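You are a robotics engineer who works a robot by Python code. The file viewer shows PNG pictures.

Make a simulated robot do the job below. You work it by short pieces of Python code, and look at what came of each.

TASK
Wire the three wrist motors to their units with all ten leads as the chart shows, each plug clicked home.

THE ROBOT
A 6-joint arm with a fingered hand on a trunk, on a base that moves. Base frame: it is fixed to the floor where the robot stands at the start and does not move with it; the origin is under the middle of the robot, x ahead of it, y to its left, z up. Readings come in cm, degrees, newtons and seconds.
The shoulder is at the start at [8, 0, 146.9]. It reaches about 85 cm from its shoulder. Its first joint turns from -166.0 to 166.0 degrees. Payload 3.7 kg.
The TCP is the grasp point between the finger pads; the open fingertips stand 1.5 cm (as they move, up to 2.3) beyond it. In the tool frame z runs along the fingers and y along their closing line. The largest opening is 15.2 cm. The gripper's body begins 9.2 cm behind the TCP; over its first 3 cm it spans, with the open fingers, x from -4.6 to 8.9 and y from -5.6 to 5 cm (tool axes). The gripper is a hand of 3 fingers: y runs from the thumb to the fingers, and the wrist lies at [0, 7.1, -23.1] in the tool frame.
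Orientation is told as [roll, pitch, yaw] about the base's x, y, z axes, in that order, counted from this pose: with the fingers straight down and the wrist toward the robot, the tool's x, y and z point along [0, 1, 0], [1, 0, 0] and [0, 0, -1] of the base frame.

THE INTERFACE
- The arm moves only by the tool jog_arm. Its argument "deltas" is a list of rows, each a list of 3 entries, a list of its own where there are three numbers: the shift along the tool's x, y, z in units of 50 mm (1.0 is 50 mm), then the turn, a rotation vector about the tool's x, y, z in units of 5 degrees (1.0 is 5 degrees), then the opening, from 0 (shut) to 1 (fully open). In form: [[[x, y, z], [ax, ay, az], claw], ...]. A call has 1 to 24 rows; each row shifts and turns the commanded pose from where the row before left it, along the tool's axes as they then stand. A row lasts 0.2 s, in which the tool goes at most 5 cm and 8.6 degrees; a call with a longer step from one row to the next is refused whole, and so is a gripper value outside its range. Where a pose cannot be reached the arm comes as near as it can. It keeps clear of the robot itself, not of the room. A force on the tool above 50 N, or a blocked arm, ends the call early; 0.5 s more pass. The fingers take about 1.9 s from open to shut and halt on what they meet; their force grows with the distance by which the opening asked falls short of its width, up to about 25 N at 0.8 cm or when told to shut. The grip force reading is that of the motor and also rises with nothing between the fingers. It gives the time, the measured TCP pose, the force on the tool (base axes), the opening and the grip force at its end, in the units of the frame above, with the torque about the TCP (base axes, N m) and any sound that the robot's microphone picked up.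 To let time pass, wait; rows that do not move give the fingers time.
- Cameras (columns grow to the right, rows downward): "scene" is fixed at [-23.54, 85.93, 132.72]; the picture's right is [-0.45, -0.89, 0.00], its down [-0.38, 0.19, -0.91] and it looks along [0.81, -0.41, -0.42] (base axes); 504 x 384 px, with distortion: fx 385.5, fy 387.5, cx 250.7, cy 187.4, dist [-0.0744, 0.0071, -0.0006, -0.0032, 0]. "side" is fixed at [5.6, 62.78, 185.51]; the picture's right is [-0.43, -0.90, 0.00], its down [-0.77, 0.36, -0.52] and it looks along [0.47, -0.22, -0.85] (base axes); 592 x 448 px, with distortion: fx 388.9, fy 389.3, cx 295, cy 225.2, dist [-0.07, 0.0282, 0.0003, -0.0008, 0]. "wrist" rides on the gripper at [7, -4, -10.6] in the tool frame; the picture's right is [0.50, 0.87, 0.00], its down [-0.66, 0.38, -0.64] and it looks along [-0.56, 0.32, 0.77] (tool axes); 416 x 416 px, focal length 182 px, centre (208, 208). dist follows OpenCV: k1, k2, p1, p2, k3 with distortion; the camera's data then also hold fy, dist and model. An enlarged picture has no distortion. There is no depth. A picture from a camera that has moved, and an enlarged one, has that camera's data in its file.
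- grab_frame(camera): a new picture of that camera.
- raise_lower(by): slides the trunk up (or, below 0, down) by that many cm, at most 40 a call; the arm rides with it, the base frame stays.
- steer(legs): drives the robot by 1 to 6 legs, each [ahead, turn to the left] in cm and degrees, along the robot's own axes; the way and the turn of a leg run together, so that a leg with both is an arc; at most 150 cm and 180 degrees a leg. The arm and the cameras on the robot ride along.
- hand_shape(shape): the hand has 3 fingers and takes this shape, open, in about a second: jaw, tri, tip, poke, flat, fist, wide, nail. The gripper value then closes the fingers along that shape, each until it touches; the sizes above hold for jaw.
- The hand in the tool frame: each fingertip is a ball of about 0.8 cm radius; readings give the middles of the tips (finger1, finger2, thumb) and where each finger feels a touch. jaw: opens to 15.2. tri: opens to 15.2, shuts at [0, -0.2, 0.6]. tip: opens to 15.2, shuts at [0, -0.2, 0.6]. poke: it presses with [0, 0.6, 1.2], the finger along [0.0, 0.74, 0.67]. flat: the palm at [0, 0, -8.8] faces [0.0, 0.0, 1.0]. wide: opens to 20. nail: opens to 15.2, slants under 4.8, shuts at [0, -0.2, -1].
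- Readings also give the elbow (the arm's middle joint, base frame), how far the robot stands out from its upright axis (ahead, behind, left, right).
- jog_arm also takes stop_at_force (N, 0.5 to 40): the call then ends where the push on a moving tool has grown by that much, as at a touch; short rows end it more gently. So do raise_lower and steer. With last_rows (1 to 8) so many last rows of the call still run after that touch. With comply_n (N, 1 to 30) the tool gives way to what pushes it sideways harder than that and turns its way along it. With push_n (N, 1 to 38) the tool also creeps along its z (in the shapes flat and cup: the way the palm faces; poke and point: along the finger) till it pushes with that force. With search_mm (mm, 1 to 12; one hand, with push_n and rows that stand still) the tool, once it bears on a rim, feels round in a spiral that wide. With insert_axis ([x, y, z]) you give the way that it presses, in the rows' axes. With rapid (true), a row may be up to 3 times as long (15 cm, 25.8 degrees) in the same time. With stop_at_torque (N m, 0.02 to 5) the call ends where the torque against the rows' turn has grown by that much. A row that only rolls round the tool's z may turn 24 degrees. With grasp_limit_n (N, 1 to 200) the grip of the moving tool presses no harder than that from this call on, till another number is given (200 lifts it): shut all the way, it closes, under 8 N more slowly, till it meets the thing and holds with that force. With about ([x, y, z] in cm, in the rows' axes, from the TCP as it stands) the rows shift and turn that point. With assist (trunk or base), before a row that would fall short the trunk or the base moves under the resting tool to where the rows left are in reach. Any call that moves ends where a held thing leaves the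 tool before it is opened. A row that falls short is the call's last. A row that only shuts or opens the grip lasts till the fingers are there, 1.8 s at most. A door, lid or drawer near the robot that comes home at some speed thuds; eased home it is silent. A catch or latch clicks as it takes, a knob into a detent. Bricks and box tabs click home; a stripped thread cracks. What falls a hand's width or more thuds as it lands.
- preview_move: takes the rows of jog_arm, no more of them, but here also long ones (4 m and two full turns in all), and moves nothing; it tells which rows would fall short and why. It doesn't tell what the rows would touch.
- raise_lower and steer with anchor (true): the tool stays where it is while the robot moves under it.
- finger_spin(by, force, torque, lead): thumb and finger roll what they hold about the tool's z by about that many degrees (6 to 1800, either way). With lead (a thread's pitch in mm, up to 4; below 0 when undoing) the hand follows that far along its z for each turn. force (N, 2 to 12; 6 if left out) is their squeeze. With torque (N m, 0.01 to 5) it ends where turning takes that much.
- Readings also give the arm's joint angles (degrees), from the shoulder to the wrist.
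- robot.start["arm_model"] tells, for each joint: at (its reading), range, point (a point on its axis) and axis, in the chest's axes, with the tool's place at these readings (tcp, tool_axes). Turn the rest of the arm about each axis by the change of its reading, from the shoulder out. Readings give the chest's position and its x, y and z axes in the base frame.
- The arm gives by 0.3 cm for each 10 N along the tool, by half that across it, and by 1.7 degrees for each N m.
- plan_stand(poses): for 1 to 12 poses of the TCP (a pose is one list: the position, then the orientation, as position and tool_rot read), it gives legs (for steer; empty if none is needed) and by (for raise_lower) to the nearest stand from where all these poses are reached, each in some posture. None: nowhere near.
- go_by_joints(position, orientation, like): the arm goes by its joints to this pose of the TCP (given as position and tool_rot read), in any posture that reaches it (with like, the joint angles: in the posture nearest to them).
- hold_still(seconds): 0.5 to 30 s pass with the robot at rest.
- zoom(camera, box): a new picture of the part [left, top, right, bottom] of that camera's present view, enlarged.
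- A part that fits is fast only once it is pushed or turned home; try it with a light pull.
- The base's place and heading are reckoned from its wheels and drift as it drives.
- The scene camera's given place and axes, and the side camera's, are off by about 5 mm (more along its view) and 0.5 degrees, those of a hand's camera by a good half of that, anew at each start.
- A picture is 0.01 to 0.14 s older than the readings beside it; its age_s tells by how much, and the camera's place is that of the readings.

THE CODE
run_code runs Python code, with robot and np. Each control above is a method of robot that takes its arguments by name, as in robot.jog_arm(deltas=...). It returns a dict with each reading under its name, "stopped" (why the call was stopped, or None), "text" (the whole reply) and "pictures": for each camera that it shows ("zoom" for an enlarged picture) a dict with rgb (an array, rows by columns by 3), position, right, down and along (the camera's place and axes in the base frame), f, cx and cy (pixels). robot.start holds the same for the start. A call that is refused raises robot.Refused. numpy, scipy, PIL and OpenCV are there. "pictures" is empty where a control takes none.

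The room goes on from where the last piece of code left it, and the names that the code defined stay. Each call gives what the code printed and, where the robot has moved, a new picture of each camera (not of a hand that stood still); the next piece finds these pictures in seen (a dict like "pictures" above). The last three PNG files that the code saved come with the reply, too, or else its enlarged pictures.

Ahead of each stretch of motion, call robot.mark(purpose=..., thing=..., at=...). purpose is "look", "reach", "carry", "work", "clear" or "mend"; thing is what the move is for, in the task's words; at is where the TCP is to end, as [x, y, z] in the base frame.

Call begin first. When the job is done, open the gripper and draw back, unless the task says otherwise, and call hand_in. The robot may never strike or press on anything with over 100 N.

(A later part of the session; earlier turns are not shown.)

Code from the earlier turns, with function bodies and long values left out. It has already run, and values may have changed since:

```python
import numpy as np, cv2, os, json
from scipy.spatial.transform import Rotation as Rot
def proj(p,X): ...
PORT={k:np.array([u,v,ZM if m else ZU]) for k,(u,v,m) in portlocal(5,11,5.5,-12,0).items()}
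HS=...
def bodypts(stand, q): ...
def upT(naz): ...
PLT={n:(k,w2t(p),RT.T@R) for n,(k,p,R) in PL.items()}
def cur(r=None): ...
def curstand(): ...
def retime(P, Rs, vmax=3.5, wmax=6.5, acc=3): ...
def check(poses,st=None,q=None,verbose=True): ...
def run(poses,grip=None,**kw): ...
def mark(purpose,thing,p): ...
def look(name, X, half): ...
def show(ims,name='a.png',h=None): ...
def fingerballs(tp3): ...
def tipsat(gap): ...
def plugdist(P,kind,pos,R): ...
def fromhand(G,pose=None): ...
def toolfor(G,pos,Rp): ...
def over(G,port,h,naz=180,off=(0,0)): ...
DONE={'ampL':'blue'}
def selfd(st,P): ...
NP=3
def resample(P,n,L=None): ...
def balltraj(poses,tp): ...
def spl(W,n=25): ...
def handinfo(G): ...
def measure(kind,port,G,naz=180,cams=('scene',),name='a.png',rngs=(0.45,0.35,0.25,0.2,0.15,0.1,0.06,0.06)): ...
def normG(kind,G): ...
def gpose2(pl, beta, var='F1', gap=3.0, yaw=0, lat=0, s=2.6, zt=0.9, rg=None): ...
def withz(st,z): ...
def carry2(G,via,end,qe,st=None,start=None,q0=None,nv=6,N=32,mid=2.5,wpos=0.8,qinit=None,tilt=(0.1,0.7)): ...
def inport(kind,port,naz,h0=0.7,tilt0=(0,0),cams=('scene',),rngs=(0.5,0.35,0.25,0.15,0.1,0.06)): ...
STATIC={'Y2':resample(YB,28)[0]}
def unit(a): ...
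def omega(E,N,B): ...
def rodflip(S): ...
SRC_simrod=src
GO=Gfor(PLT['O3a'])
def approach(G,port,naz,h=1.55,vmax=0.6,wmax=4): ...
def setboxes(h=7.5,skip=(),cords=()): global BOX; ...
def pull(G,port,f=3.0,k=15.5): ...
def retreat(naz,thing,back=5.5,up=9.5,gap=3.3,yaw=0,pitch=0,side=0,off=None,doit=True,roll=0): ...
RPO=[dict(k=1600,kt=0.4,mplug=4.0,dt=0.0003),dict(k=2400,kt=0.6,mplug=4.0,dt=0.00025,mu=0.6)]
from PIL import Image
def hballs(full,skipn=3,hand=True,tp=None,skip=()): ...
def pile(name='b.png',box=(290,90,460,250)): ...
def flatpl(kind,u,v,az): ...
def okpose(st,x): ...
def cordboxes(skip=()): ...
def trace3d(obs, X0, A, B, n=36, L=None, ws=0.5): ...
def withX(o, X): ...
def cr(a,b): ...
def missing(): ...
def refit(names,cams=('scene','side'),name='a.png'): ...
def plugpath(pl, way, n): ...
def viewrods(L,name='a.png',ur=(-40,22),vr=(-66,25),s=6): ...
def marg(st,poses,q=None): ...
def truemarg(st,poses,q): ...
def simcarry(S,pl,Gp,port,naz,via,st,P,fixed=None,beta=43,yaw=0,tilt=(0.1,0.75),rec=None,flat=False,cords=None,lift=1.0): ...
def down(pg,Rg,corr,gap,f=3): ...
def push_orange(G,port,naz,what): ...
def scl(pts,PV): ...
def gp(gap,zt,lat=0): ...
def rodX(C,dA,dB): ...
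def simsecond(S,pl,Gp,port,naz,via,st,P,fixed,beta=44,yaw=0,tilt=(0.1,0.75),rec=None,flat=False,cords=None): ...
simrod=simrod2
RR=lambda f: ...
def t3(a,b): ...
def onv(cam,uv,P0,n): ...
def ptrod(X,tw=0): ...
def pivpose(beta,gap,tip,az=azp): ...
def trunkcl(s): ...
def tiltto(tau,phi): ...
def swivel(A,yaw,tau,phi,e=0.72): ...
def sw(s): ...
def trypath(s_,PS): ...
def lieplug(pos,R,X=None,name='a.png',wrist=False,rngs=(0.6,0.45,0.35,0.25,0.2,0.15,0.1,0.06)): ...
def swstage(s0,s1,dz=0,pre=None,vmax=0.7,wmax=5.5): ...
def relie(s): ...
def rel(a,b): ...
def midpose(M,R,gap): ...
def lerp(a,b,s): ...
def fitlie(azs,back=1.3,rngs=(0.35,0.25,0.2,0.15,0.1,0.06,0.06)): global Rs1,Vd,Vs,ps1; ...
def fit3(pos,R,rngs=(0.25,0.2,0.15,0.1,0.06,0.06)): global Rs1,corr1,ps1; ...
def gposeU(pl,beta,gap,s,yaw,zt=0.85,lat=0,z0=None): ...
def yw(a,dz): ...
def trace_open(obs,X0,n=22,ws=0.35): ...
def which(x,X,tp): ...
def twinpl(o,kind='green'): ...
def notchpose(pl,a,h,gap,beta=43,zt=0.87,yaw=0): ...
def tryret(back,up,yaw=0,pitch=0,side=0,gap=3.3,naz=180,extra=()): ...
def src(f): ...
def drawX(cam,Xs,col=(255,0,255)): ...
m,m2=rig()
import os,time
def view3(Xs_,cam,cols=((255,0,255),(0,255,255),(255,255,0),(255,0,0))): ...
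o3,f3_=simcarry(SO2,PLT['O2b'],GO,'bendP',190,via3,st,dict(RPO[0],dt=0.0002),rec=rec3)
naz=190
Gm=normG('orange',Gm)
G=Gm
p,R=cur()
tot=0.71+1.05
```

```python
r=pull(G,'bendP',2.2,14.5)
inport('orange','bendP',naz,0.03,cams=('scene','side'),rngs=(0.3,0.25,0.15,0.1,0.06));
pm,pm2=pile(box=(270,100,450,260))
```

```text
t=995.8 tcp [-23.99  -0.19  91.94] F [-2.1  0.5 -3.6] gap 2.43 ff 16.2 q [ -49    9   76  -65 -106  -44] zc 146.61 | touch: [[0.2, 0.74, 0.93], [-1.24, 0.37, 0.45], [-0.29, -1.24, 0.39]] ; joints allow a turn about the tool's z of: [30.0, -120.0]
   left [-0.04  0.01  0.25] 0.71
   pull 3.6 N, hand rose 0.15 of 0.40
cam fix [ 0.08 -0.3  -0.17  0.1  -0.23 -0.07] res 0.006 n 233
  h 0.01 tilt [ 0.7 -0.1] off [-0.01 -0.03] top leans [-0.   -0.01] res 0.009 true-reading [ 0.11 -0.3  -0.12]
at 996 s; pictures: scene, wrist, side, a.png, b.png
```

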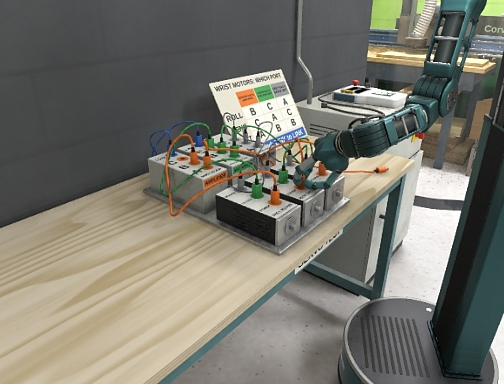

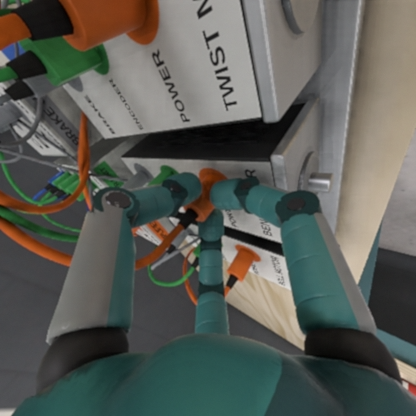

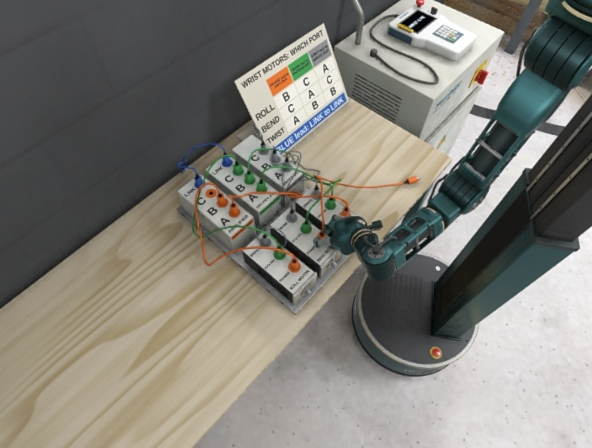

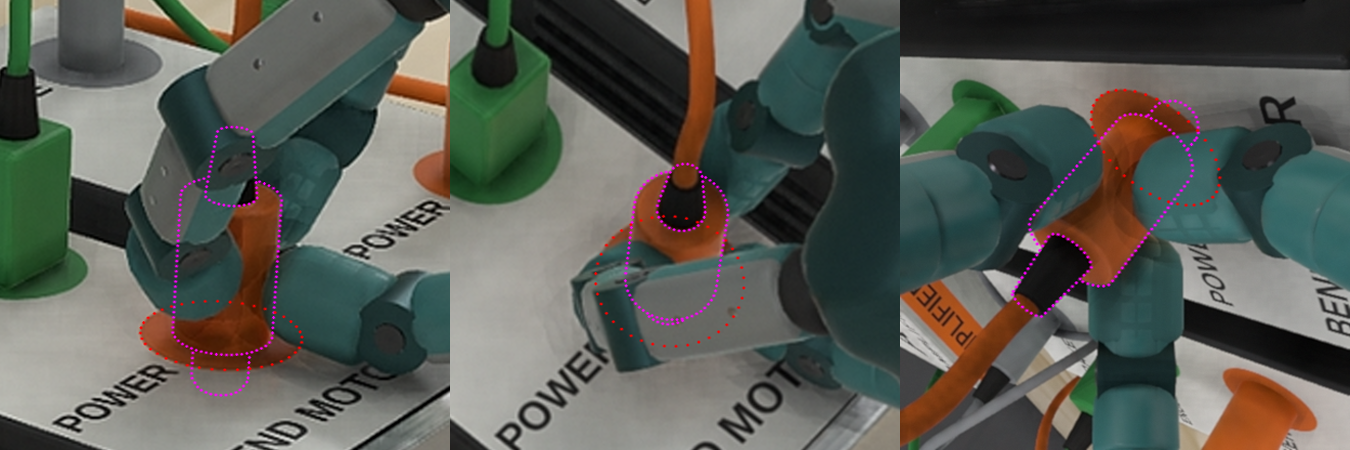

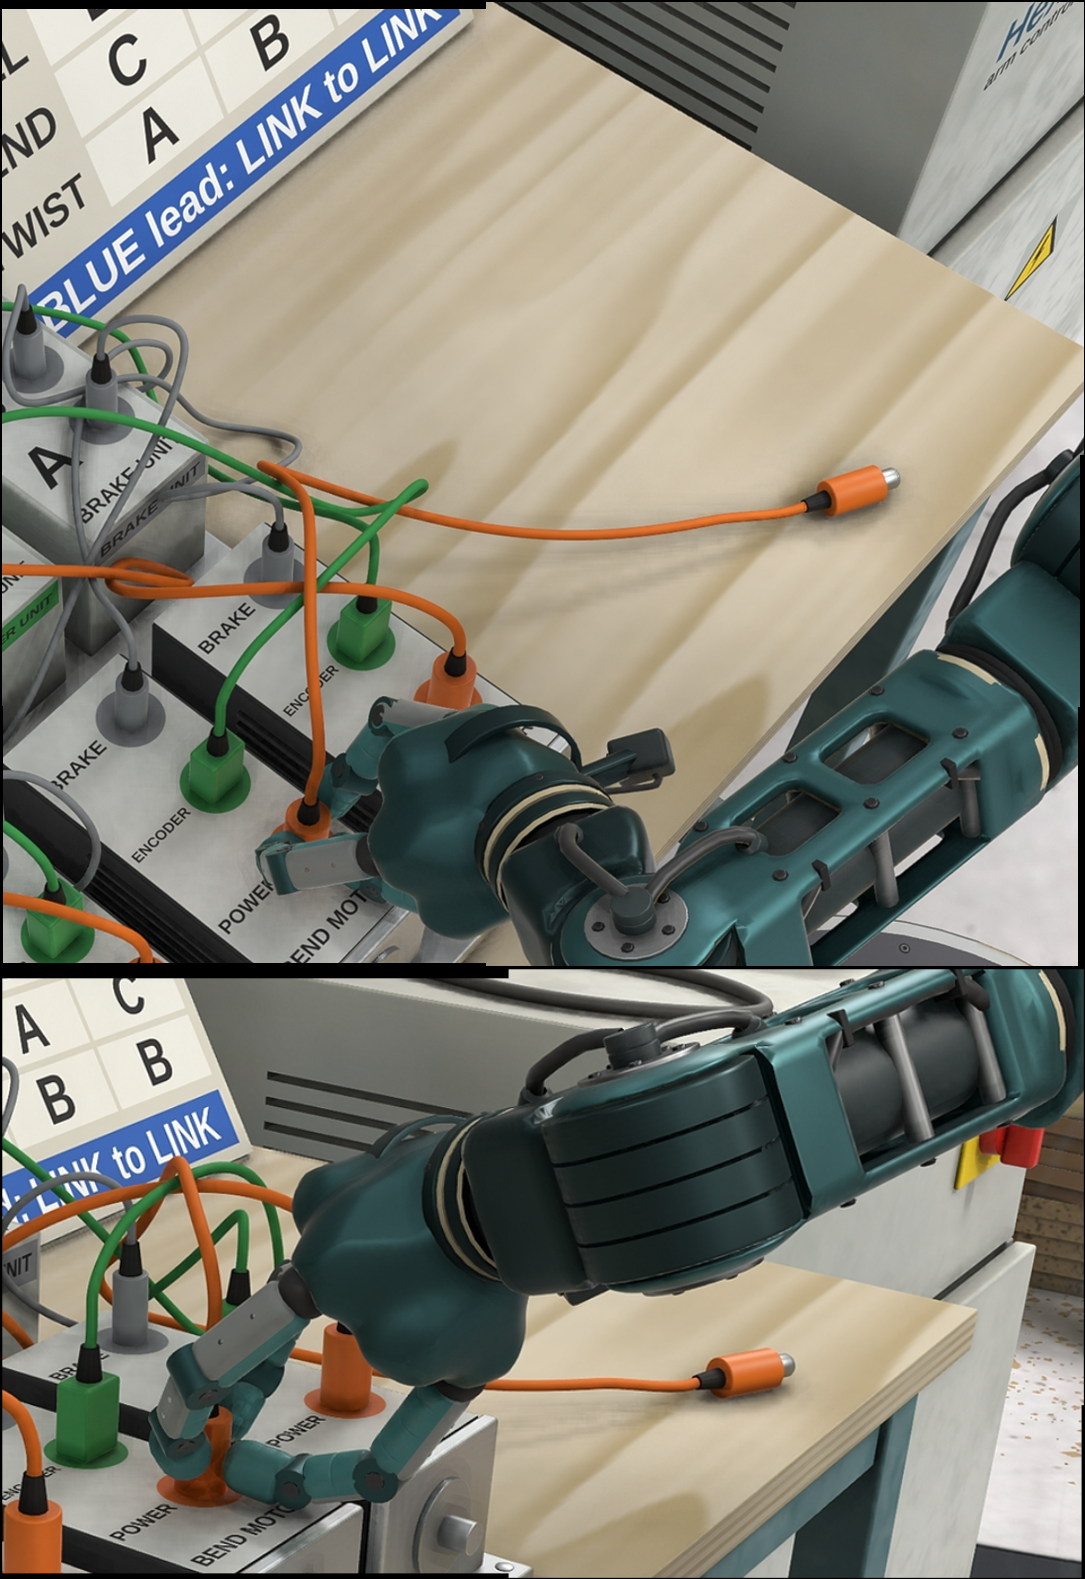

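```python
DONE['bendP']='orange'
PLT['O2a']=flatpl('orange',-27.8,-42.0,248); refit(['O2a'],name='d.png'); pa=PLT['O2a']
Ps=[(313,795),(318,740),(313,680),(311,600),(311,540),(305,500),(288,475),(265,464),(285,470),(330,490),(390,510),(460,527),(540,536),(620,535),(690,526),(740,517),(800,509)]
Pb=[(213,1325),(215,1280),(205,1230),(190,1185),(178,1160),(165,1175),(148,1205),(140,1235),(290,1355),(320,1360),(480,1384),(540,1388),(620,1385),(690,1383)]
sc_=pm2['rgb'].shape[1]/pm['rgb'].shape[1]; Pc=[(x*sc_,(y-pm['rgb'].shape[0])*sc_) for x,y in Pb]
A=(PORT['bendP']+[0,0,4.65],np.array([0,0,1.])); B=(pa[1]-4.65*pa[2][:,2],-pa[2][:,2])
X0=np.array([A[0],(-22,-1,98),(-19,-4,100.5),(-15,-8,100),(-12,-12,97),(-9,-15,93),(-7,-16,90),(-9,-18,87),(-13,-22,85),(-19,-28,84),B[0]],float)
XO2,L_=trace3d([(pm,Ps),(pm2,Pc)],X0,A,B,n=44,ws=0.3,L=63); print(L_); print(XO2[::2].round(1).tolist())
PsG=[(220,728),(225,690),(250,645),(290,605),(335,565),(375,520),(405,492),(422,483),(420,492),(395,505),(360,512),(320,505),(270,477),(230,452),(190,430),(140,413),(80,409),(30,411),(5,414)]
PbG=[(90,1345),(92,1290),(108,1235),(140,1198),(175,1178),(220,1166),(250,1175),(272,1205),(280,1255),(205,1330),(180,1320),(155,1295),(120,1255),(75,1205),(30,1158),(5,1135)]
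PcG=[(x*sc_,(y-pm['rgb'].shape[0])*sc_) for x,y in PbG]
A=(PORT['encA']+[0,0,4.7],np.array([0,0,1.])); B=(PORT['bendE']+[0,0,4.7],np.array([0,0,1.]))
XG3,L_=trace3d([(pm,PsG),(pm2,PcG),(m2,[(640,213),(605,222),(580,245),(568,280)])],STATIC['G3'],A,B,n=44,ws=0.4); print(L_,XG3[::2].round(1).tolist())
show([drawX(pm,[XO2,XG3]),drawX(pm2,[XO2,XG3])],h=600)
st=curstand()
for zc in (146.6,147.8):
  for be in (38,43,47):
    print(zc,be,[(yw,)+((lambda b:(None,) if b is None else (round(float(b[0])),b[1].round().astype(int).tolist()))(okpose(withz(st,zc),gpose2(pa,be,gap=3.05,s=2.4,yaw=yw)))) for yw in (0,-8,-15,-22)])
```

```text
O2a [-29.12 -41.94  82.95] -119.6 res 0.020 moved [-1.32  0.06  0.  ]
63.334037697298925
[[-23.0, 0.0, 94.5], [-23.1, -0.3, 97.4], [-21.7, -1.5, 99.7], [-19.7, -3.4, 100.6], [-17.9, -5.7, 100.5], [-16.0, -7.9, 99.9], [-14.0, -9.9, 99.0], [-12.7, -12.0, 97.5], [-11.1, -13.5, 95.5], [-9.7, -14.7, 93.2], [-7.7, -15.5, 91.3], [-6.6, -16.9, 89.0], [-8.0, -18.7, 87.2], [-10.5, -20.0, 86.5], [-13.2, -21.2, 86.3], [-15.7, -22.7, 86.0], [-17.8, -24.7, 85.4], [-19.7, -26.9, 84.8], [-21.4, -29.2, 84.2], [-23.0, -31.6, 83.7], [-24.5, -34.1, 83.4], [-26.1, -36.6, 83.1]]
62.27049583620423 [[0.0, 0.0, 97.6], [-0.2, -0.8, 100.3], [-1.6, -2.8, 101.8], [-3.2, -5.2, 101.4], [-4.6, -7.5, 100.3], [-5.6, -9.6, 98.6], [-6.8, -11.3, 96.6], [-8.0, -12.8, 94.5], [-9.1, -14.4, 92.3], [-9.9, -16.0, 90.0], [-11.5, -17.5, 88.2], [-13.1, -19.6, 88.9], [-14.1, -20.2, 91.5], [-14.3, -19.0, 94.1], [-14.6, -17.0, 96.1], [-15.0, -14.5, 97.6], [-15.9, -12.0, 98.6], [-17.1, -9.4, 99.4], [-17.7, -6.7, 100.0], [-17.6, -3.8, 100.0], [-17.3, -1.3, 98.6], [-17.4, -0.1, 96.0]]
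146.6 38 [(0, 8, [13, -6, 79, -46, -73, -164]), (-8, 12, [15, -3, 75, -45, -77, -160]), (-15, 15, [18, 0, 72, -44, -79, -157]), (-22, 18, [20, 3, 69, -44, -82, -154])]
146.6 43 [(0, 6, [15, -9, 85, -42, -70, -166]), (-8, 10, [18, -6, 82, -42, -74, -162]), (-15, 14, [20, -3, 79, -42, -77, -158]), (-22, 17, [22, -1, 76, -41, -80, -155])]
146.6 47 [(0, 4, [18, -11, 89, -39, -67, -168]), (-8, 8, [20, -8, 86, -40, -72, -164]), (-15, 12, [22, -6, 84, -40, -75, -160]), (-22, 16, [24, -3, 81, -40, -78, -156])]
147.8 38 [(0, 10, [13, -5, 75, -46, -71, -162]), (-8, 14, [15, -2, 71, -46, -75, -158]), (-15, 17, [18, 1, 68, -45, -77, -155]), (-22, 21, [20, 4, 64, -44, -80, -151])]
147.8 43 [(0, 8, [15, -8, 81, -43, -68, -164]), (-8, 12, [18, -5, 78, -43, -72, -160]), (-15, 16, [20, -2, 75, -42, -75, -156]), (-22, 19, [22, 0, 72, -42, -78, -153])]
147.8 47 [(0, 6, [18, -11, 85, -40, -65, -166]), (-8, 10, [20, -8, 83, -40, -69, -162]), (-15, 14, [22, -5, 80, -40, -73, -158]), (-22, 18, [24, -3, 77, -40, -76, -154])]
at 996 s; pictures: d.png, a.png
```

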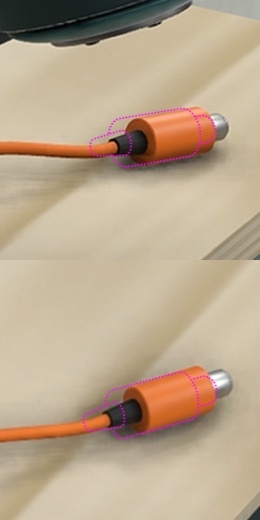

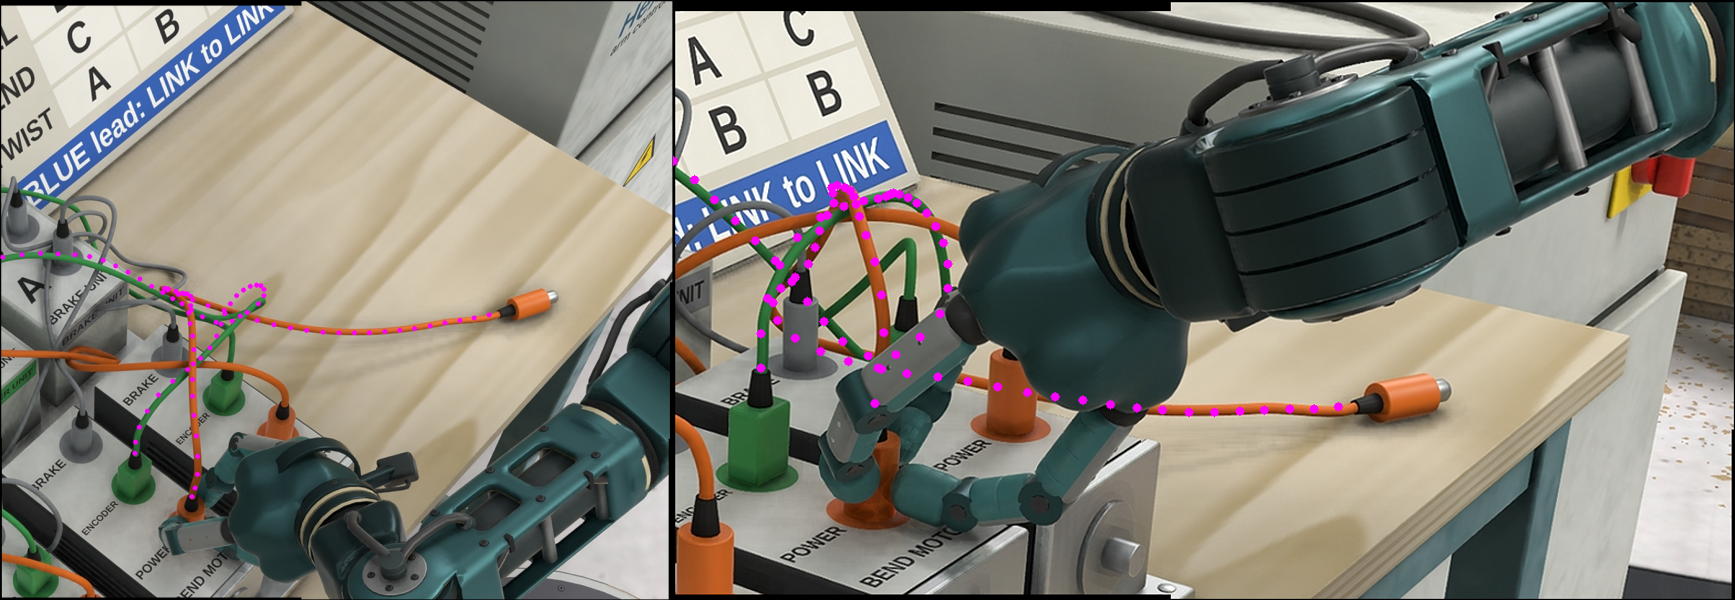

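```python
PLT['O2a']=flatpl('orange',-29.55,-42.75,241); refit(['O2a'],name='d.png'); pa=PLT['O2a']
A=(PORT['bendP']+[0,0,4.65],np.array([0,0,1.])); B=(pa[1]-4.65*pa[2][:,2],-pa[2][:,2])
XO2,L_=trace3d([(pm,Ps),(pm2,Pc)],XO2,A,B,n=44,ws=0.3,L=63); STATIC['G3']=XG3
for a_ in [(4,7,10,0,0),(5,7,15,0,0),(4,8,20,0,0),(5,6,20,0,-2),(3,8,20,0,0)]:
    tryret(*a_,gap=3.2,naz=190,extra=[XO2[2:]])
```

```text
O2a [-29.47 -42.65  82.95] -117.1 res 0.027 moved [0.08 0.1  0.  ]
  rows 5 margins [108.  67.  45.  94.   4. 110.] hand 7.6 arm 17.8 maxdq 7 end [ -56.    1.  102.  -70. -110.  -62.]
     (4, 7, 10, 0, 0) self 7.5 plugs 0.4 cords [2.3, 2.5, 2.4, 2.8, 2.9]
  rows 5 margins [106.  64.  42.  94.   4. 108.] hand 7.7 arm 17.9 maxdq 8 end [ -58.   -2.  105.  -70. -107.  -64.]
     (5, 7, 15, 0, 0) self 7.5 plugs 0.4 cords [2.3, 2.5, 2.9, 3.5, 3.7]
  rows 5 margins [109.  62.  38.  95.   5. 103.] hand 7.7 arm 18.0 maxdq 9 end [ -55.   -4.  109.  -69. -101.  -69.]
     (4, 8, 20, 0, 0) self 7.5 plugs 0.4 cords [2.4, 2.3, 2.1, 2.5, 2.9]
  rows 5 margins [107.  58.  38.  95.   5. 108.] hand 7.7 arm 18.0 maxdq 8 end [ -57.   -8.  109.  -69. -101.  -64.]
     (5, 6, 20, 0, -2) self 6.9 plugs 0.5 cords [2.3, 2.7, 3.5, 4.0, 4.2]
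  rows 5 margins [111.  63.  38.  95.   5. 102.] hand 7.6 arm 18.0 maxdq 9 end [-53.  -3. 109. -69. -99. -70.]
     (3, 8, 20, 0, 0) self 7.5 plugs 0.4 cords [2.4, 2.2, 1.5, 1.5, 2.1]
at 996 s; pictures: d.png
```

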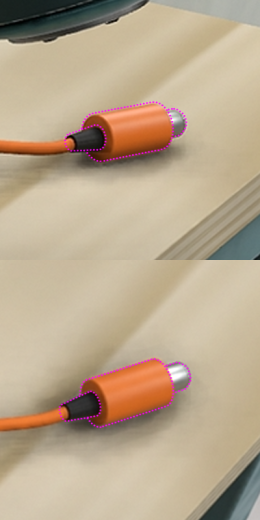

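```python
GP=(np.array([0.5,0.33,2.3]),GO[1]); tpP=np.array([[0.8,0.48,0.1],[-1.45,0.88,0.37],[0.0,-1.78,0.41]]); print(((tpP-GP[0])@GP[1]).round(2))
def plugclear2(pose,tp):
    B=np.vstack([fingerballs(tp),HS]); P=B[:,:3]@pose[1].T+pose[0]; o=[]
    for n,k in DONE.items():
        D=np.min([x-B[:,3] for x in plugdist(P,k,PORT[n],upT(180))],0); j=D.argmin()
        if D[j]<1.5: o.append((n,round(float(D[j]),1),(['f1']*12+['f2']*12+['th']*12+['palm','palm','cam','cam','w','w','w'])[j]+str(j%12)))
    return o
for nz in (200,205,210,215,220,225,230,240):
    e=over(GP,'ampC',0,nz); print(nz,plugclear2(e,tpP),'open',plugclear2(e,tipsat(3.1)),[(k,)+which(e,resample(STATIC[k],120)[0],tpP)[:2] for k in ('G1','O3','O1','G2','G3','B')])
e=over(GP,'ampC',0,215); B_=np.vstack([fingerballs(tpP),HS]); print(np.c_[B_[:,:3]@e[1].T+e[0],B_[:,3]][[0,4,7,11,12,16,19,23,24,28,31,35,36,37,38,39]].round(1))
```

```text
[[ 0.02  1.72 -1.41]
 [-1.45  0.24 -2.38]
 [ 1.58  0.16 -2.4 ]]
200 [('ampB', -0.4, 'f14'), ('ampA', 1.4, 'f18'), ('encA', 1.0, 'cam2')] open [('ampB', -0.4, 'f14'), ('ampA', 1.3, 'f18'), ('encA', 1.0, 'cam2')] [('G1', 0.7, 'f24'), ('O3', 0.9, 'f24'), ('O1', -0.5, 'f19'), ('G2', 2.0, 'cam2'), ('G3', 0.4, 'cam2'), ('B', 4.3, 'th0')]
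205 [('encB', 1.1, 'cam2'), ('ampB', -0.0, 'f14')] open [('encB', 1.1, 'cam2'), ('ampB', -0.0, 'f14')] [('G1', 1.0, 'f24'), ('O3', 1.2, 'f24'), ('O1', 0.1, 'f19'), ('G2', 1.1, 'cam2'), ('G3', 1.1, 'cam2'), ('B', 4.2, 'th0')]
210 [('encB', 0.7, 'cam2'), ('ampB', 0.3, 'f14')] open [('encB', 0.7, 'cam2'), ('ampB', 0.4, 'f14')] [('G1', 0.8, 'th7'), ('O3', 1.2, 'f28'), ('O1', 0.6, 'f110'), ('G2', 0.2, 'cam2'), ('G3', 2.0, 'cam2'), ('B', 4.0, 'th0')]
215 [('encB', 0.6, 'cam2'), ('ampB', 0.7, 'f14')] open [('encB', 0.6, 'cam2'), ('ampB', 0.8, 'f12')] [('G1', 0.4, 'th7'), ('O3', 0.9, 'f28'), ('O1', 1.1, 'f110'), ('G2', -0.7, 'cam2'), ('G3', 2.8, 'cam3'), ('B', 3.9, 'th0')]
220 [('encB', 0.9, 'cam2'), ('ampB', 1.0, 'f14')] open [('encB', 0.9, 'cam2'), ('ampB', 1.1, 'f12')] [('G1', -0.0, 'th7'), ('O3', 0.7, 'f28'), ('O1', 1.8, 'f110'), ('G2', -1.5, 'cam2'), ('G3', 2.8, 'palm1'), ('B', 3.7, 'th1')]
225 [('encB', 1.5, 'cam2'), ('ampB', 1.0, 'f24')] open [('encB', 1.5, 'cam2'), ('ampB', 1.2, 'f25')] [('G1', -0.3, 'th7'), ('O3', 0.5, 'f28'), ('O1', 2.1, 'f29'), ('G2', -1.0, 'cam2'), ('G3', 2.5, 'palm1'), ('B', 3.6, 'th1')]
230 [('ampB', 0.7, 'f25')] open [('ampL', 1.5, 'th0'), ('ampB', 0.9, 'f25')] [('G1', -0.5, 'th7'), ('O3', 0.2, 'f27'), ('O1', 2.1, 'f28'), ('G2', -0.1, 'cam2'), ('G3', 2.4, 'palm1'), ('B', 3.4, 'th2')]
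240 [('encC', 1.1, 'cam2'), ('encB', 0.9, 'f110'), ('ampB', 0.2, 'f25')] open [('ampL', 1.2, 'th0'), ('encC', 1.1, 'cam2'), ('encB', 0.8, 'f19'), ('ampB', 0.3, 'f25')] [('G1', -1.0, 'th8'), ('O3', -0.4, 'f27'), ('O1', 2.1, 'f27'), ('G2', 1.2, 'f111'), ('G3', 2.6, 'palm1'), ('B', 3.0, 'th4')]
[[ 8.400e+00  9.800e+00  9.430e+01  1.000e+00]
 [ 6.700e+00  8.600e+00  9.400e+01  1.200e+00]
 [ 3.700e+00  6.500e+00  9.510e+01  1.200e+00]
 [ 1.400e+00  4.900e+00  9.920e+01  1.200e+00]
 [ 8.800e+00  1.220e+01  9.550e+01  1.000e+00]
 [ 7.700e+00  1.310e+01  9.710e+01  1.200e+00]
 [ 5.600e+00  1.340e+01  1.001e+02  1.200e+00]
 [ 3.100e+00  1.060e+01  1.035e+02  1.200e+00]
 [ 1.090e+01  9.400e+00  9.550e+01  1.000e+00]
 [ 1.050e+01  8.200e+00  9.730e+01  1.200e+00]
 [ 1.080e+01  6.000e+00  1.001e+02  1.200e+00]
 [ 7.300e+00  4.600e+00  1.035e+02  1.200e+00]
 [ 2.800e+00  5.900e+00  1.035e+02  4.900e+00]
 [ 1.000e+00  5.200e+00  1.052e+02  4.600e+00]
 [ 4.800e+00 -1.200e+00  1.001e+02  1.900e+00]
 [ 3.800e+00 -1.000e-01  1.018e+02  1.500e+00]]
at 996 s; pictures: none, as the robot has not moved
```

```python
r=retreat(190,'orange lead, BEND power',back=5,up=7,gap=3.2,yaw=15)
pm,pm2=pile(box=(270,100,450,260))
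```

```text
rows 5 margins [106.  64.  42.  94.   4. 108.] hand 7.7 arm 17.9 maxdq 8 end [ -58.   -2.  105.  -70. -107.  -64.]
   self 7.5 plugs 0.4
   preview: every row is in reach
t=997.7 tcp [-28.83  -1.05  98.58] F [-0.4 -0.6 -0.2] gap 3.15 ff 0.1 q [ -58   -2  105  -70 -107  -63] zc 146.62 | joints allow a turn about the tool's z of: [10.0, -100.0]
   left [-0.09 -0.01  0.  ] 0.22
at 998 s; pictures: scene, wrist, side, b.png
```

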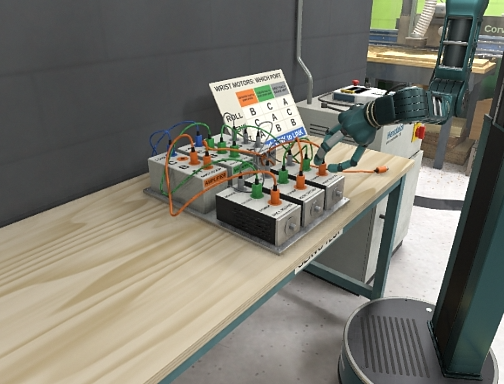

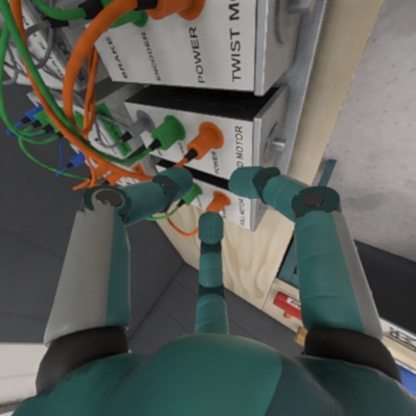

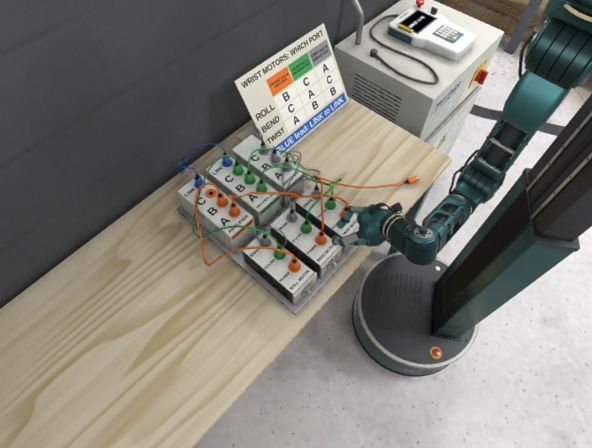

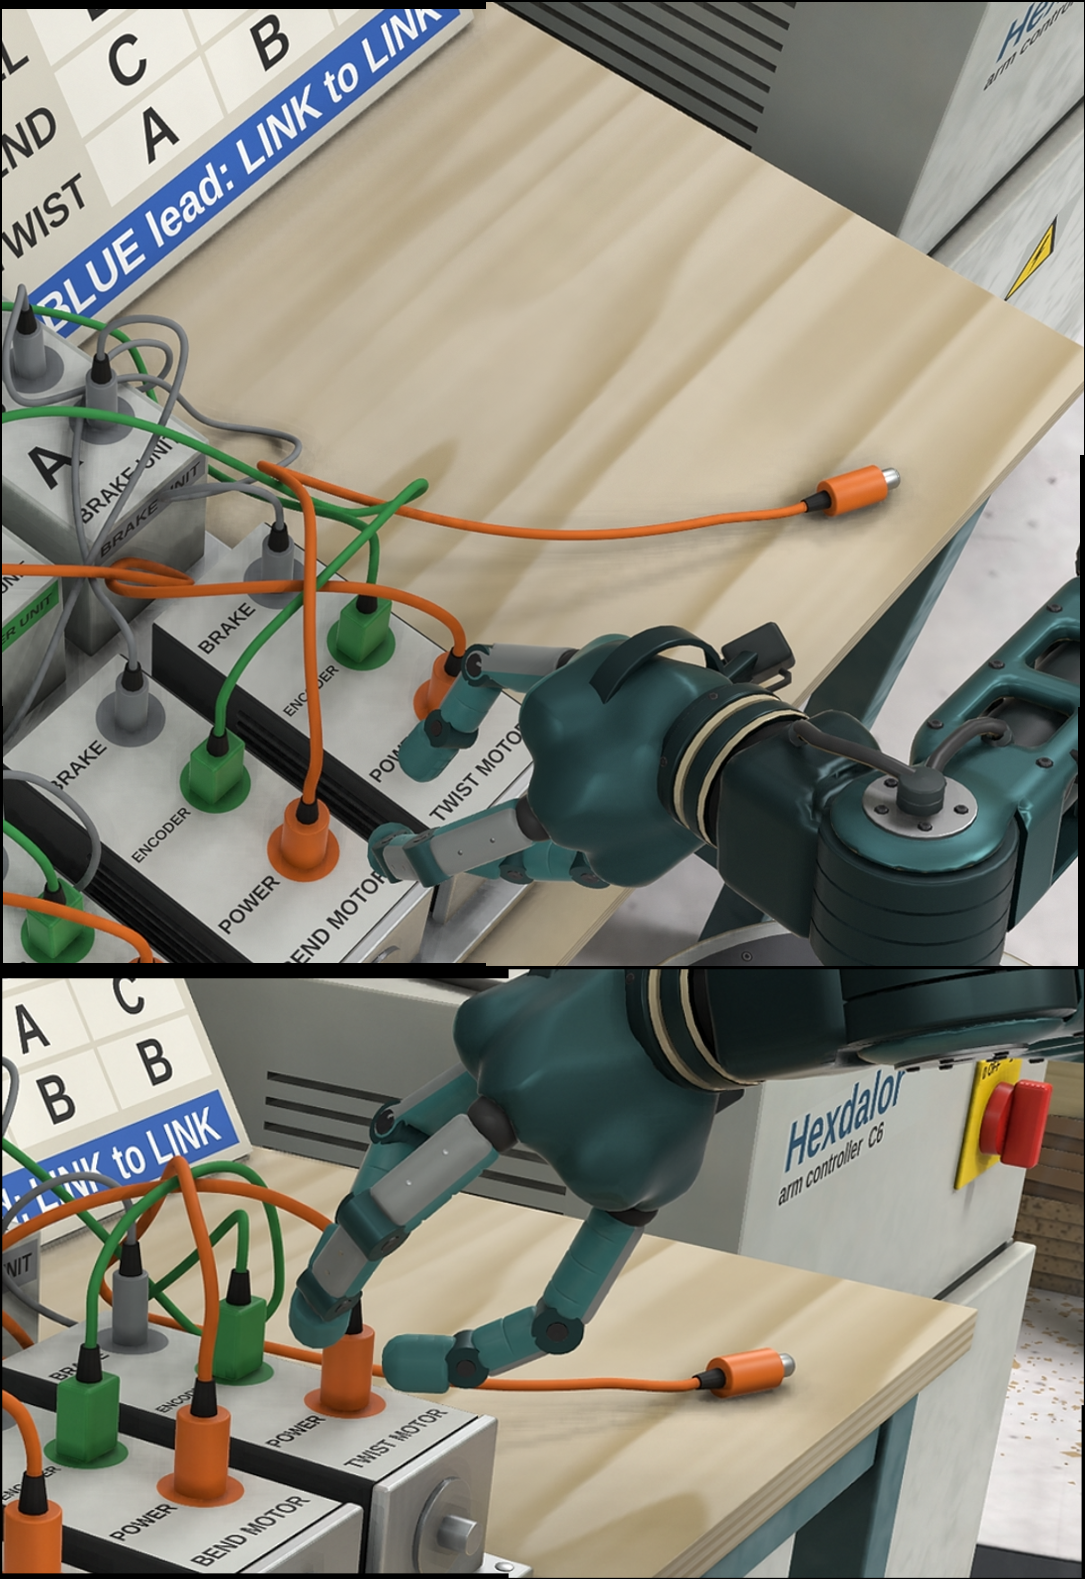

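```python
st=curstand(); pa=PLT['O2a']; nazC=222
S2=rodflip(withX(o3,rodX(XO2,np.array([0,0,-1.]),pa[2][:,2])))
def planlast(G,start,qp,via,Wp,nz,tilt=(0.1,0.7),vmax=3.2):
    e1=toolfor(G,np.array(Wp,float),upT(nz)); b=okpose(st,e1); setboxes(cords=list(STATIC))
    Dn=carry2(G,via,e1,b[1],st=st,start=start,q0=qp,nv=6,N=30,tilt=tilt); setboxes()
    full=retime(*Dn,vmax=vmax,wmax=6.5,acc=3); c=check(full,st=st,q=qp); return Dn,full,c
def simlast(S,pl,Gp,via,Wp,nz,tail,P,yaw=-6,rec=None,beta=41):
    pg,Rg=gpose2(pl,beta,gap=3.0,s=2.4,yaw=yaw); start=(pg+[0,0,1.2],Rg); qp=okpose(st,start)[1]
    Dn,full,c=planlast(Gp,start,qp,via,Wp,nz)
    print('  ',[fromhand(Gp,x)[0].round().astype(int).tolist() for x in full[::3]],'az',[round(float(np.degrees(np.arctan2(*(fromhand(Gp,x)[1][:,1]+fromhand(Gp,x)[1][:,2])[[1,0]])))%360) for x in full[::3]],'self',min((selfd(st,bodypts(st,q)[0])-bodypts(st,q)[1]).min().round(1) for q in c['Q']))
    X=S['X']; tt=unit((X[0]-X[3])[None])[0]; n=S['N'][0]-tt*(S['N'][0]@tt); n/=np.linalg.norm(n); R1=np.stack([np.cross(n,tt),n,tt],1)
    a0=fromhand(Gp,start); R1b=Rot.from_rotvec(np.cross(tt,a0[1][:,2])).as_matrix()@R1; Gm=(Gp[0],start[1].T@R1b)
    fl=full+[toolfor(Gp,np.array(x,float),upT(nz)) for x in tail]; PA=[(X[0]+0.1*tt,R1),fromhand(Gm,start)]+[fromhand(Gm,x) for x in fl]
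    fx=(PORT['bendP'],upT(190))
    o=simrod(S,PA,fx,cordboxes(['bendP','ampC']),balls=hballs([start,start]+fl,tp=tpP),flat=False,rec=rec,**P)
    print('  ',o['X'][::3].round().astype(int).tolist()); return o,fl,PA
tail=[(8,7.5,111),(8,7.5,108),(8,7.5,105),(8,7.5,102),(8,7.5,99),(8.5,8.5,97.3),(9.5,10,96),(10,11,95.4),(10,11,94.2),(10,11,92.9),(10,11,92.9)]
t0=time.time(); recL=[]
oL,flL,PAL=simlast(S2,pa,GP,[(-27,-42,88),(-19,-41,97),(-9,-34,107),(-2,-20,114),(4,-4,116)],(8,7.5,114),nazC,tail,dict(RPO[0],dt=0.0002),rec=recL)
print(time.time()-t0)
viewrods([[recL[i]] for i in np.linspace(0,len(recL)-1,9).astype(int)])
```

```text
rows 27 margins [149.  53.  22. 103.  39.   6.] hand 6.8 arm 8.9 maxdq 7 end [  -8.   37.   82.  -36.  -59. -108.]
   [[-29, -42, 85], [-25, -42, 91], [-18, -41, 97], [-12, -37, 104], [-7, -31, 109], [-3, -23, 113], [1, -14, 115], [4, -5, 116], [7, 5, 115]] az [236, 225, 219, 217, 218, 223, 228, 232, 227] self 3.1
   [[10, 11, 93], [10, 11, 97], [9, 11, 102], [5, 11, 104], [1, 9, 105], [-2, 6, 103], [-5, 3, 101], [-5, 0, 99], [-5, -4, 97], [-8, -7, 98], [-12, -9, 98], [-16, -11, 98], [-20, -10, 99], [-23, -7, 100], [-23, -3, 98], [-23, 0, 94], [-23, 0, 90]]
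71.55225157737732
at 998 s; pictures: a.png
```

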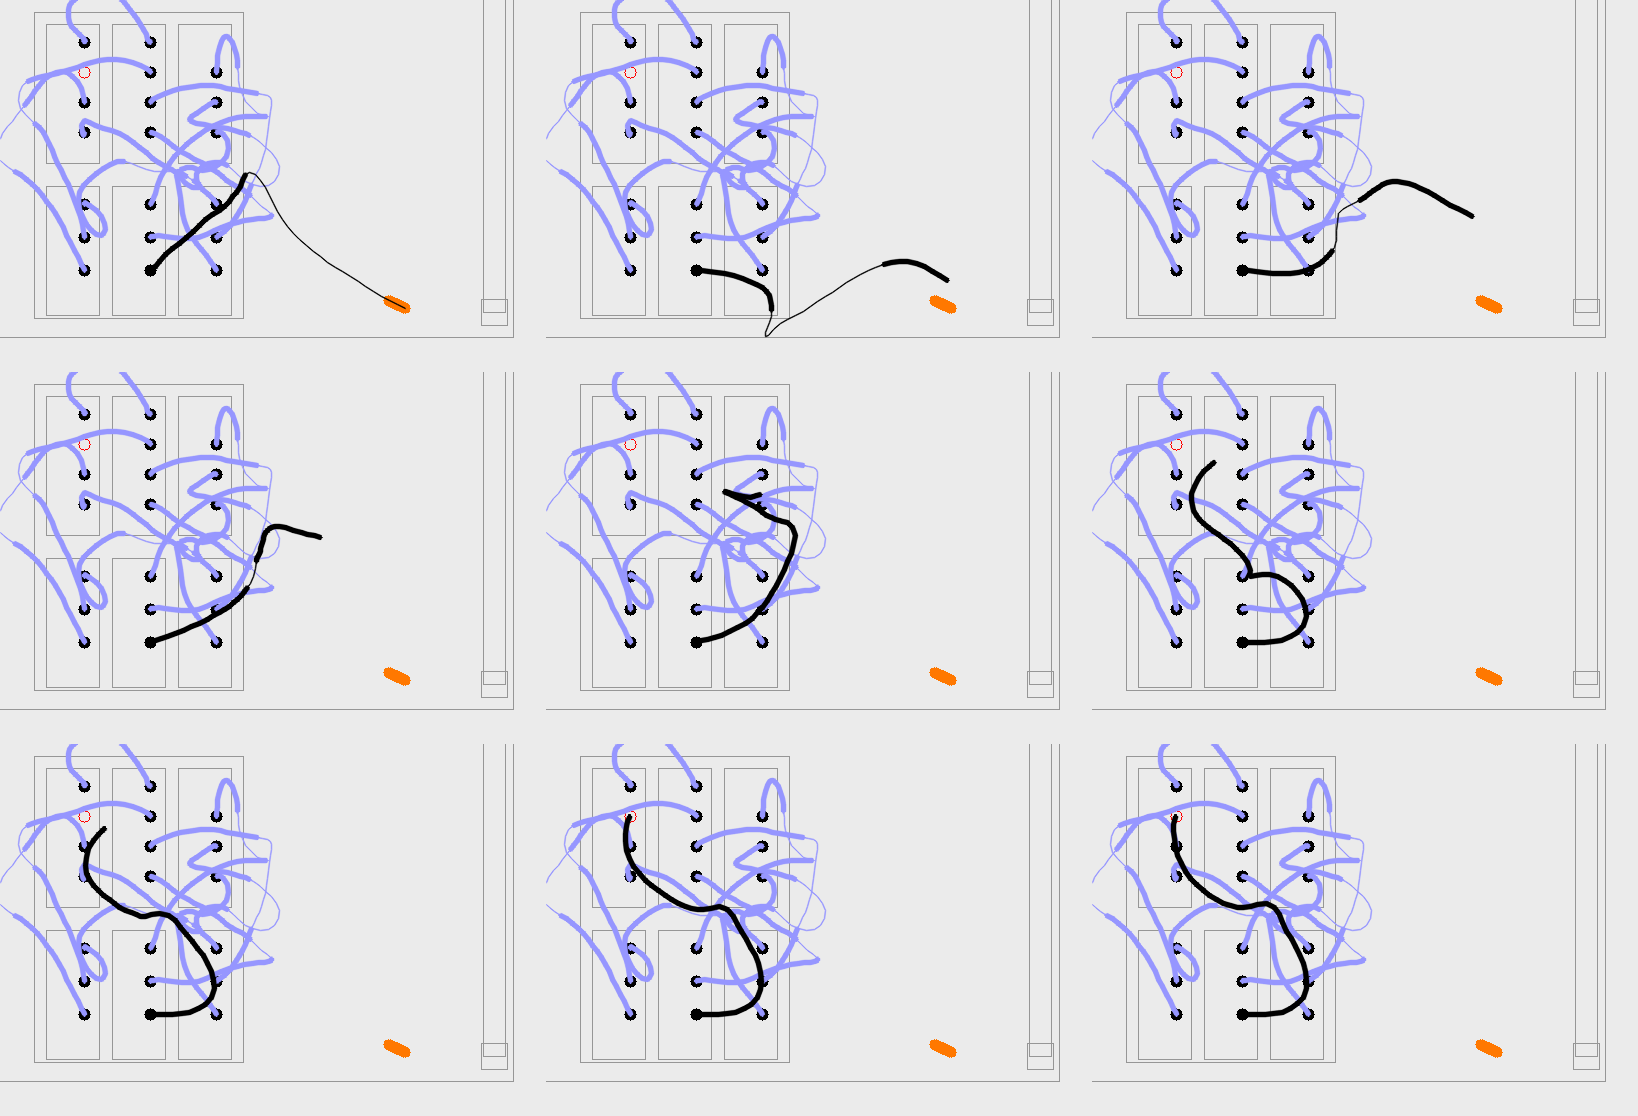

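```python
exec(SRC_simrod.replace('def simrod(','def simrod0(').replace('np.array([0,0,-981.])','np.array([0,0,0.])'))
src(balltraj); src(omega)
dn=np.array([0,0,-1.])
def restrod(k):
    X=rodX(STATIC[k],dn,dn); X[:NP+1]=[X[NP]+dn*1.5*(NP-i) for i in range(NP+1)]
    # even 1.5 cm steps
    for _ in range(200):
        e=X[1:]-X[:-1]; l=np.linalg.norm(e,axis=1); d=e/l[:,None]*((l-1.5)*0.4)[:,None]; D=np.zeros_like(X); D[:-1]+=d; D[1:]-=d; D[:NP+1]=0; D[-NP-1:]=0; X+=D
    S=ptrod(X); E=unit(X[1:]-X[:-1]); S['O']=omega(E,S['N'],cr(S['N'],E)); return S
def plugballs(ps):
    return np.array([np.r_[ps[0]-s*ps[1][:,2],r] for s,r in [(-0.9,0.55),(0.6,1.05),(1.2,1.05),(1.9,1.05),(2.6,1.05),(3.7,0.55),(4.5,0.5),(5.3,0.5),(6.1,0.5),(6.9,0.5),(7.7,0.5)]])
def pushsim(k,poses,Gp,tp,withplug=True,S=None,rec=None,extra=0.3,tps=None):
    S=S or restrod(k); X=S['X']; Bh=np.vstack([fingerballs(tp),HS]); n=len(poses)
    def at(i):
        p,R=poses[i]; Bq=Bh if tps is None else np.vstack([fingerballs(tps[i]),HS]); b=np.c_[Bq[:,:3]@R.T+p,Bq[:,3]]
        return np.vstack([b,plugballs(fromhand(Gp,poses[i]) if withplug is True else withplug)])
    BB=np.array([at(i) for i in range(n)])
    def balls(t):
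        x=min(t/0.2,n-1-1e-6); i=int(x); return BB[i]+(BB[i+1]-BB[i])*(x-i)
    def fr(P,nv): t=dn; nv=nv-t*(nv@t); nv/=np.linalg.norm(nv); return (P+0.1*t,np.stack([np.cross(nv,t),nv,t],1))
    return simrod0(S,[fr(X[0],S['N'][0])]*n,fr(X[-1],S['N'][-1]),cordboxes(['encC','rollE'] if k=='G1' else ['ampB','rollP']),k=1600,kt=0.4,mplug=4.,dt=0.0003,flat=False,balls=balls,rec=rec,extra=extra,damp=15)
def wp(L,nz,Gp,step=0.9):
    P=spl([np.array(x,float) for x in L]); s=np.r_[0,np.cumsum(np.linalg.norm(np.diff(P,axis=0),axis=1))]; ss=np.linspace(0,s[-1],int(s[-1]/step)+2)
    return [toolfor(Gp,np.array([np.interp(x,s,P[:,j]) for j in range(3)]),upT(nz)) for x in ss]
def sideview(items,cam,pose,Gp,tp):
    im=cam['rgb'].copy(); Bh=np.vstack([fingerballs(tp),HS[2:4]]); b=np.vstack([np.c_[Bh[:,:3]@pose[1].T+pose[0],Bh[:,3]],plugballs(fromhand(Gp,pose))]); L=[]
    for j,x in enumerate(b): L.append(((x[:3]-cam['position'])@cam['along'],x,(40,130,130) if j<38 else (255,160,40)))
    for X,c_ in items:
        for x in resample(X[NP:-NP],300)[0]: L.append(((x-cam['position'])@cam['along'],np.r_[x,0.26],c_))
    for d,x,c_ in sorted(L,key=lambda z:-z[0]):
        q=proj(cam,x[:3]); r_=int(x[3]*cam['f']/d); cv2.circle(im,(int(q[0]),int(q[1])),r_,c_,-1,cv2.LINE_AA)
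        if x[3]>0.3: cv2.circle(im,(int(q[0]),int(q[1])),r_,(0,0,0),1,cv2.LINE_AA)
    return im
XC=PORT['ampC']+[0,0,4]; VC={cm:look(cm,XC,10) for cm in ('scene','side')}
def tryapp(L,nz,name='a.png'):
    ps=wp(L,nz,GP); R1,R2=[],[]; a=pushsim('G1',ps,GP,tpP,rec=R1); b=pushsim('O3',ps,GP,tpP,rec=R2)
    idx=np.linspace(len(ps)*0.3,len(ps)-1,4).astype(int)
    Image.fromarray(np.vstack([np.hstack([cv2.resize(sideview([(R1[i],(0,255,0)),(R2[i],(255,0,0))],VC[cm],ps[i],GP,tpP),(420,380)) for i in idx]) for cm in VC])).save(name)
    print('G1',a['X'][3:17].round(1).tolist()); print('O3',b['X'][3:15].round(1).tolist()); print('plugs',[min([9]+[x[1] for x in plugclear2(p_,tpP)]) for p_ in ps]); return ps,a,b
t0=time.time()
A1=tryapp([(8,7.5,104),(8,7.5,101),(8,7.5,98.5),(8.6,8.6,97),(9.6,10.3,95.8),(10,11,95),(10,11,94),(10,11,92.9)],222); print(time.time()-t0)
```

```text
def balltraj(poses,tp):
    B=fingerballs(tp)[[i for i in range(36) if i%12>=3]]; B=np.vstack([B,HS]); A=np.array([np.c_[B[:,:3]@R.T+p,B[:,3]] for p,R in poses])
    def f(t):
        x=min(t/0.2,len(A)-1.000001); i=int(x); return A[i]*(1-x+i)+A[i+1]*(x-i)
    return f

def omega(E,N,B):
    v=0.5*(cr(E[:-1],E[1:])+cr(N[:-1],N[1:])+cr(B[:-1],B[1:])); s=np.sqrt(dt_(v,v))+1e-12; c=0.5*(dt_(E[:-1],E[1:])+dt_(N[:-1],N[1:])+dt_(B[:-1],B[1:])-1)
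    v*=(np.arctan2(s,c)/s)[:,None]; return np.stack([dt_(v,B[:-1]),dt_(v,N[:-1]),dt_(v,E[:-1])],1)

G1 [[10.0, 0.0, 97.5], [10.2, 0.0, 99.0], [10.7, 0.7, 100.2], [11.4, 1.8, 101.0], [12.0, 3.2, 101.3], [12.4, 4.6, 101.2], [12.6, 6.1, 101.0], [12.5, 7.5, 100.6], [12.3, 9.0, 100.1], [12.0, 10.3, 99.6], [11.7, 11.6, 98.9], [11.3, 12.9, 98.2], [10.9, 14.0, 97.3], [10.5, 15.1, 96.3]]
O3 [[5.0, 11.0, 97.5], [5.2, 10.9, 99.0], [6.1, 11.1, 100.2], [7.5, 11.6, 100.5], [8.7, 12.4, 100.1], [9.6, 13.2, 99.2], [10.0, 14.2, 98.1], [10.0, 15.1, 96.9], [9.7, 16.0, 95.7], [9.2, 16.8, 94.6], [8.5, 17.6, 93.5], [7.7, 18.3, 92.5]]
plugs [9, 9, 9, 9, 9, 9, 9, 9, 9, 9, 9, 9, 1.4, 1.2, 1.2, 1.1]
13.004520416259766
at 998 s; pictures: a.png
```

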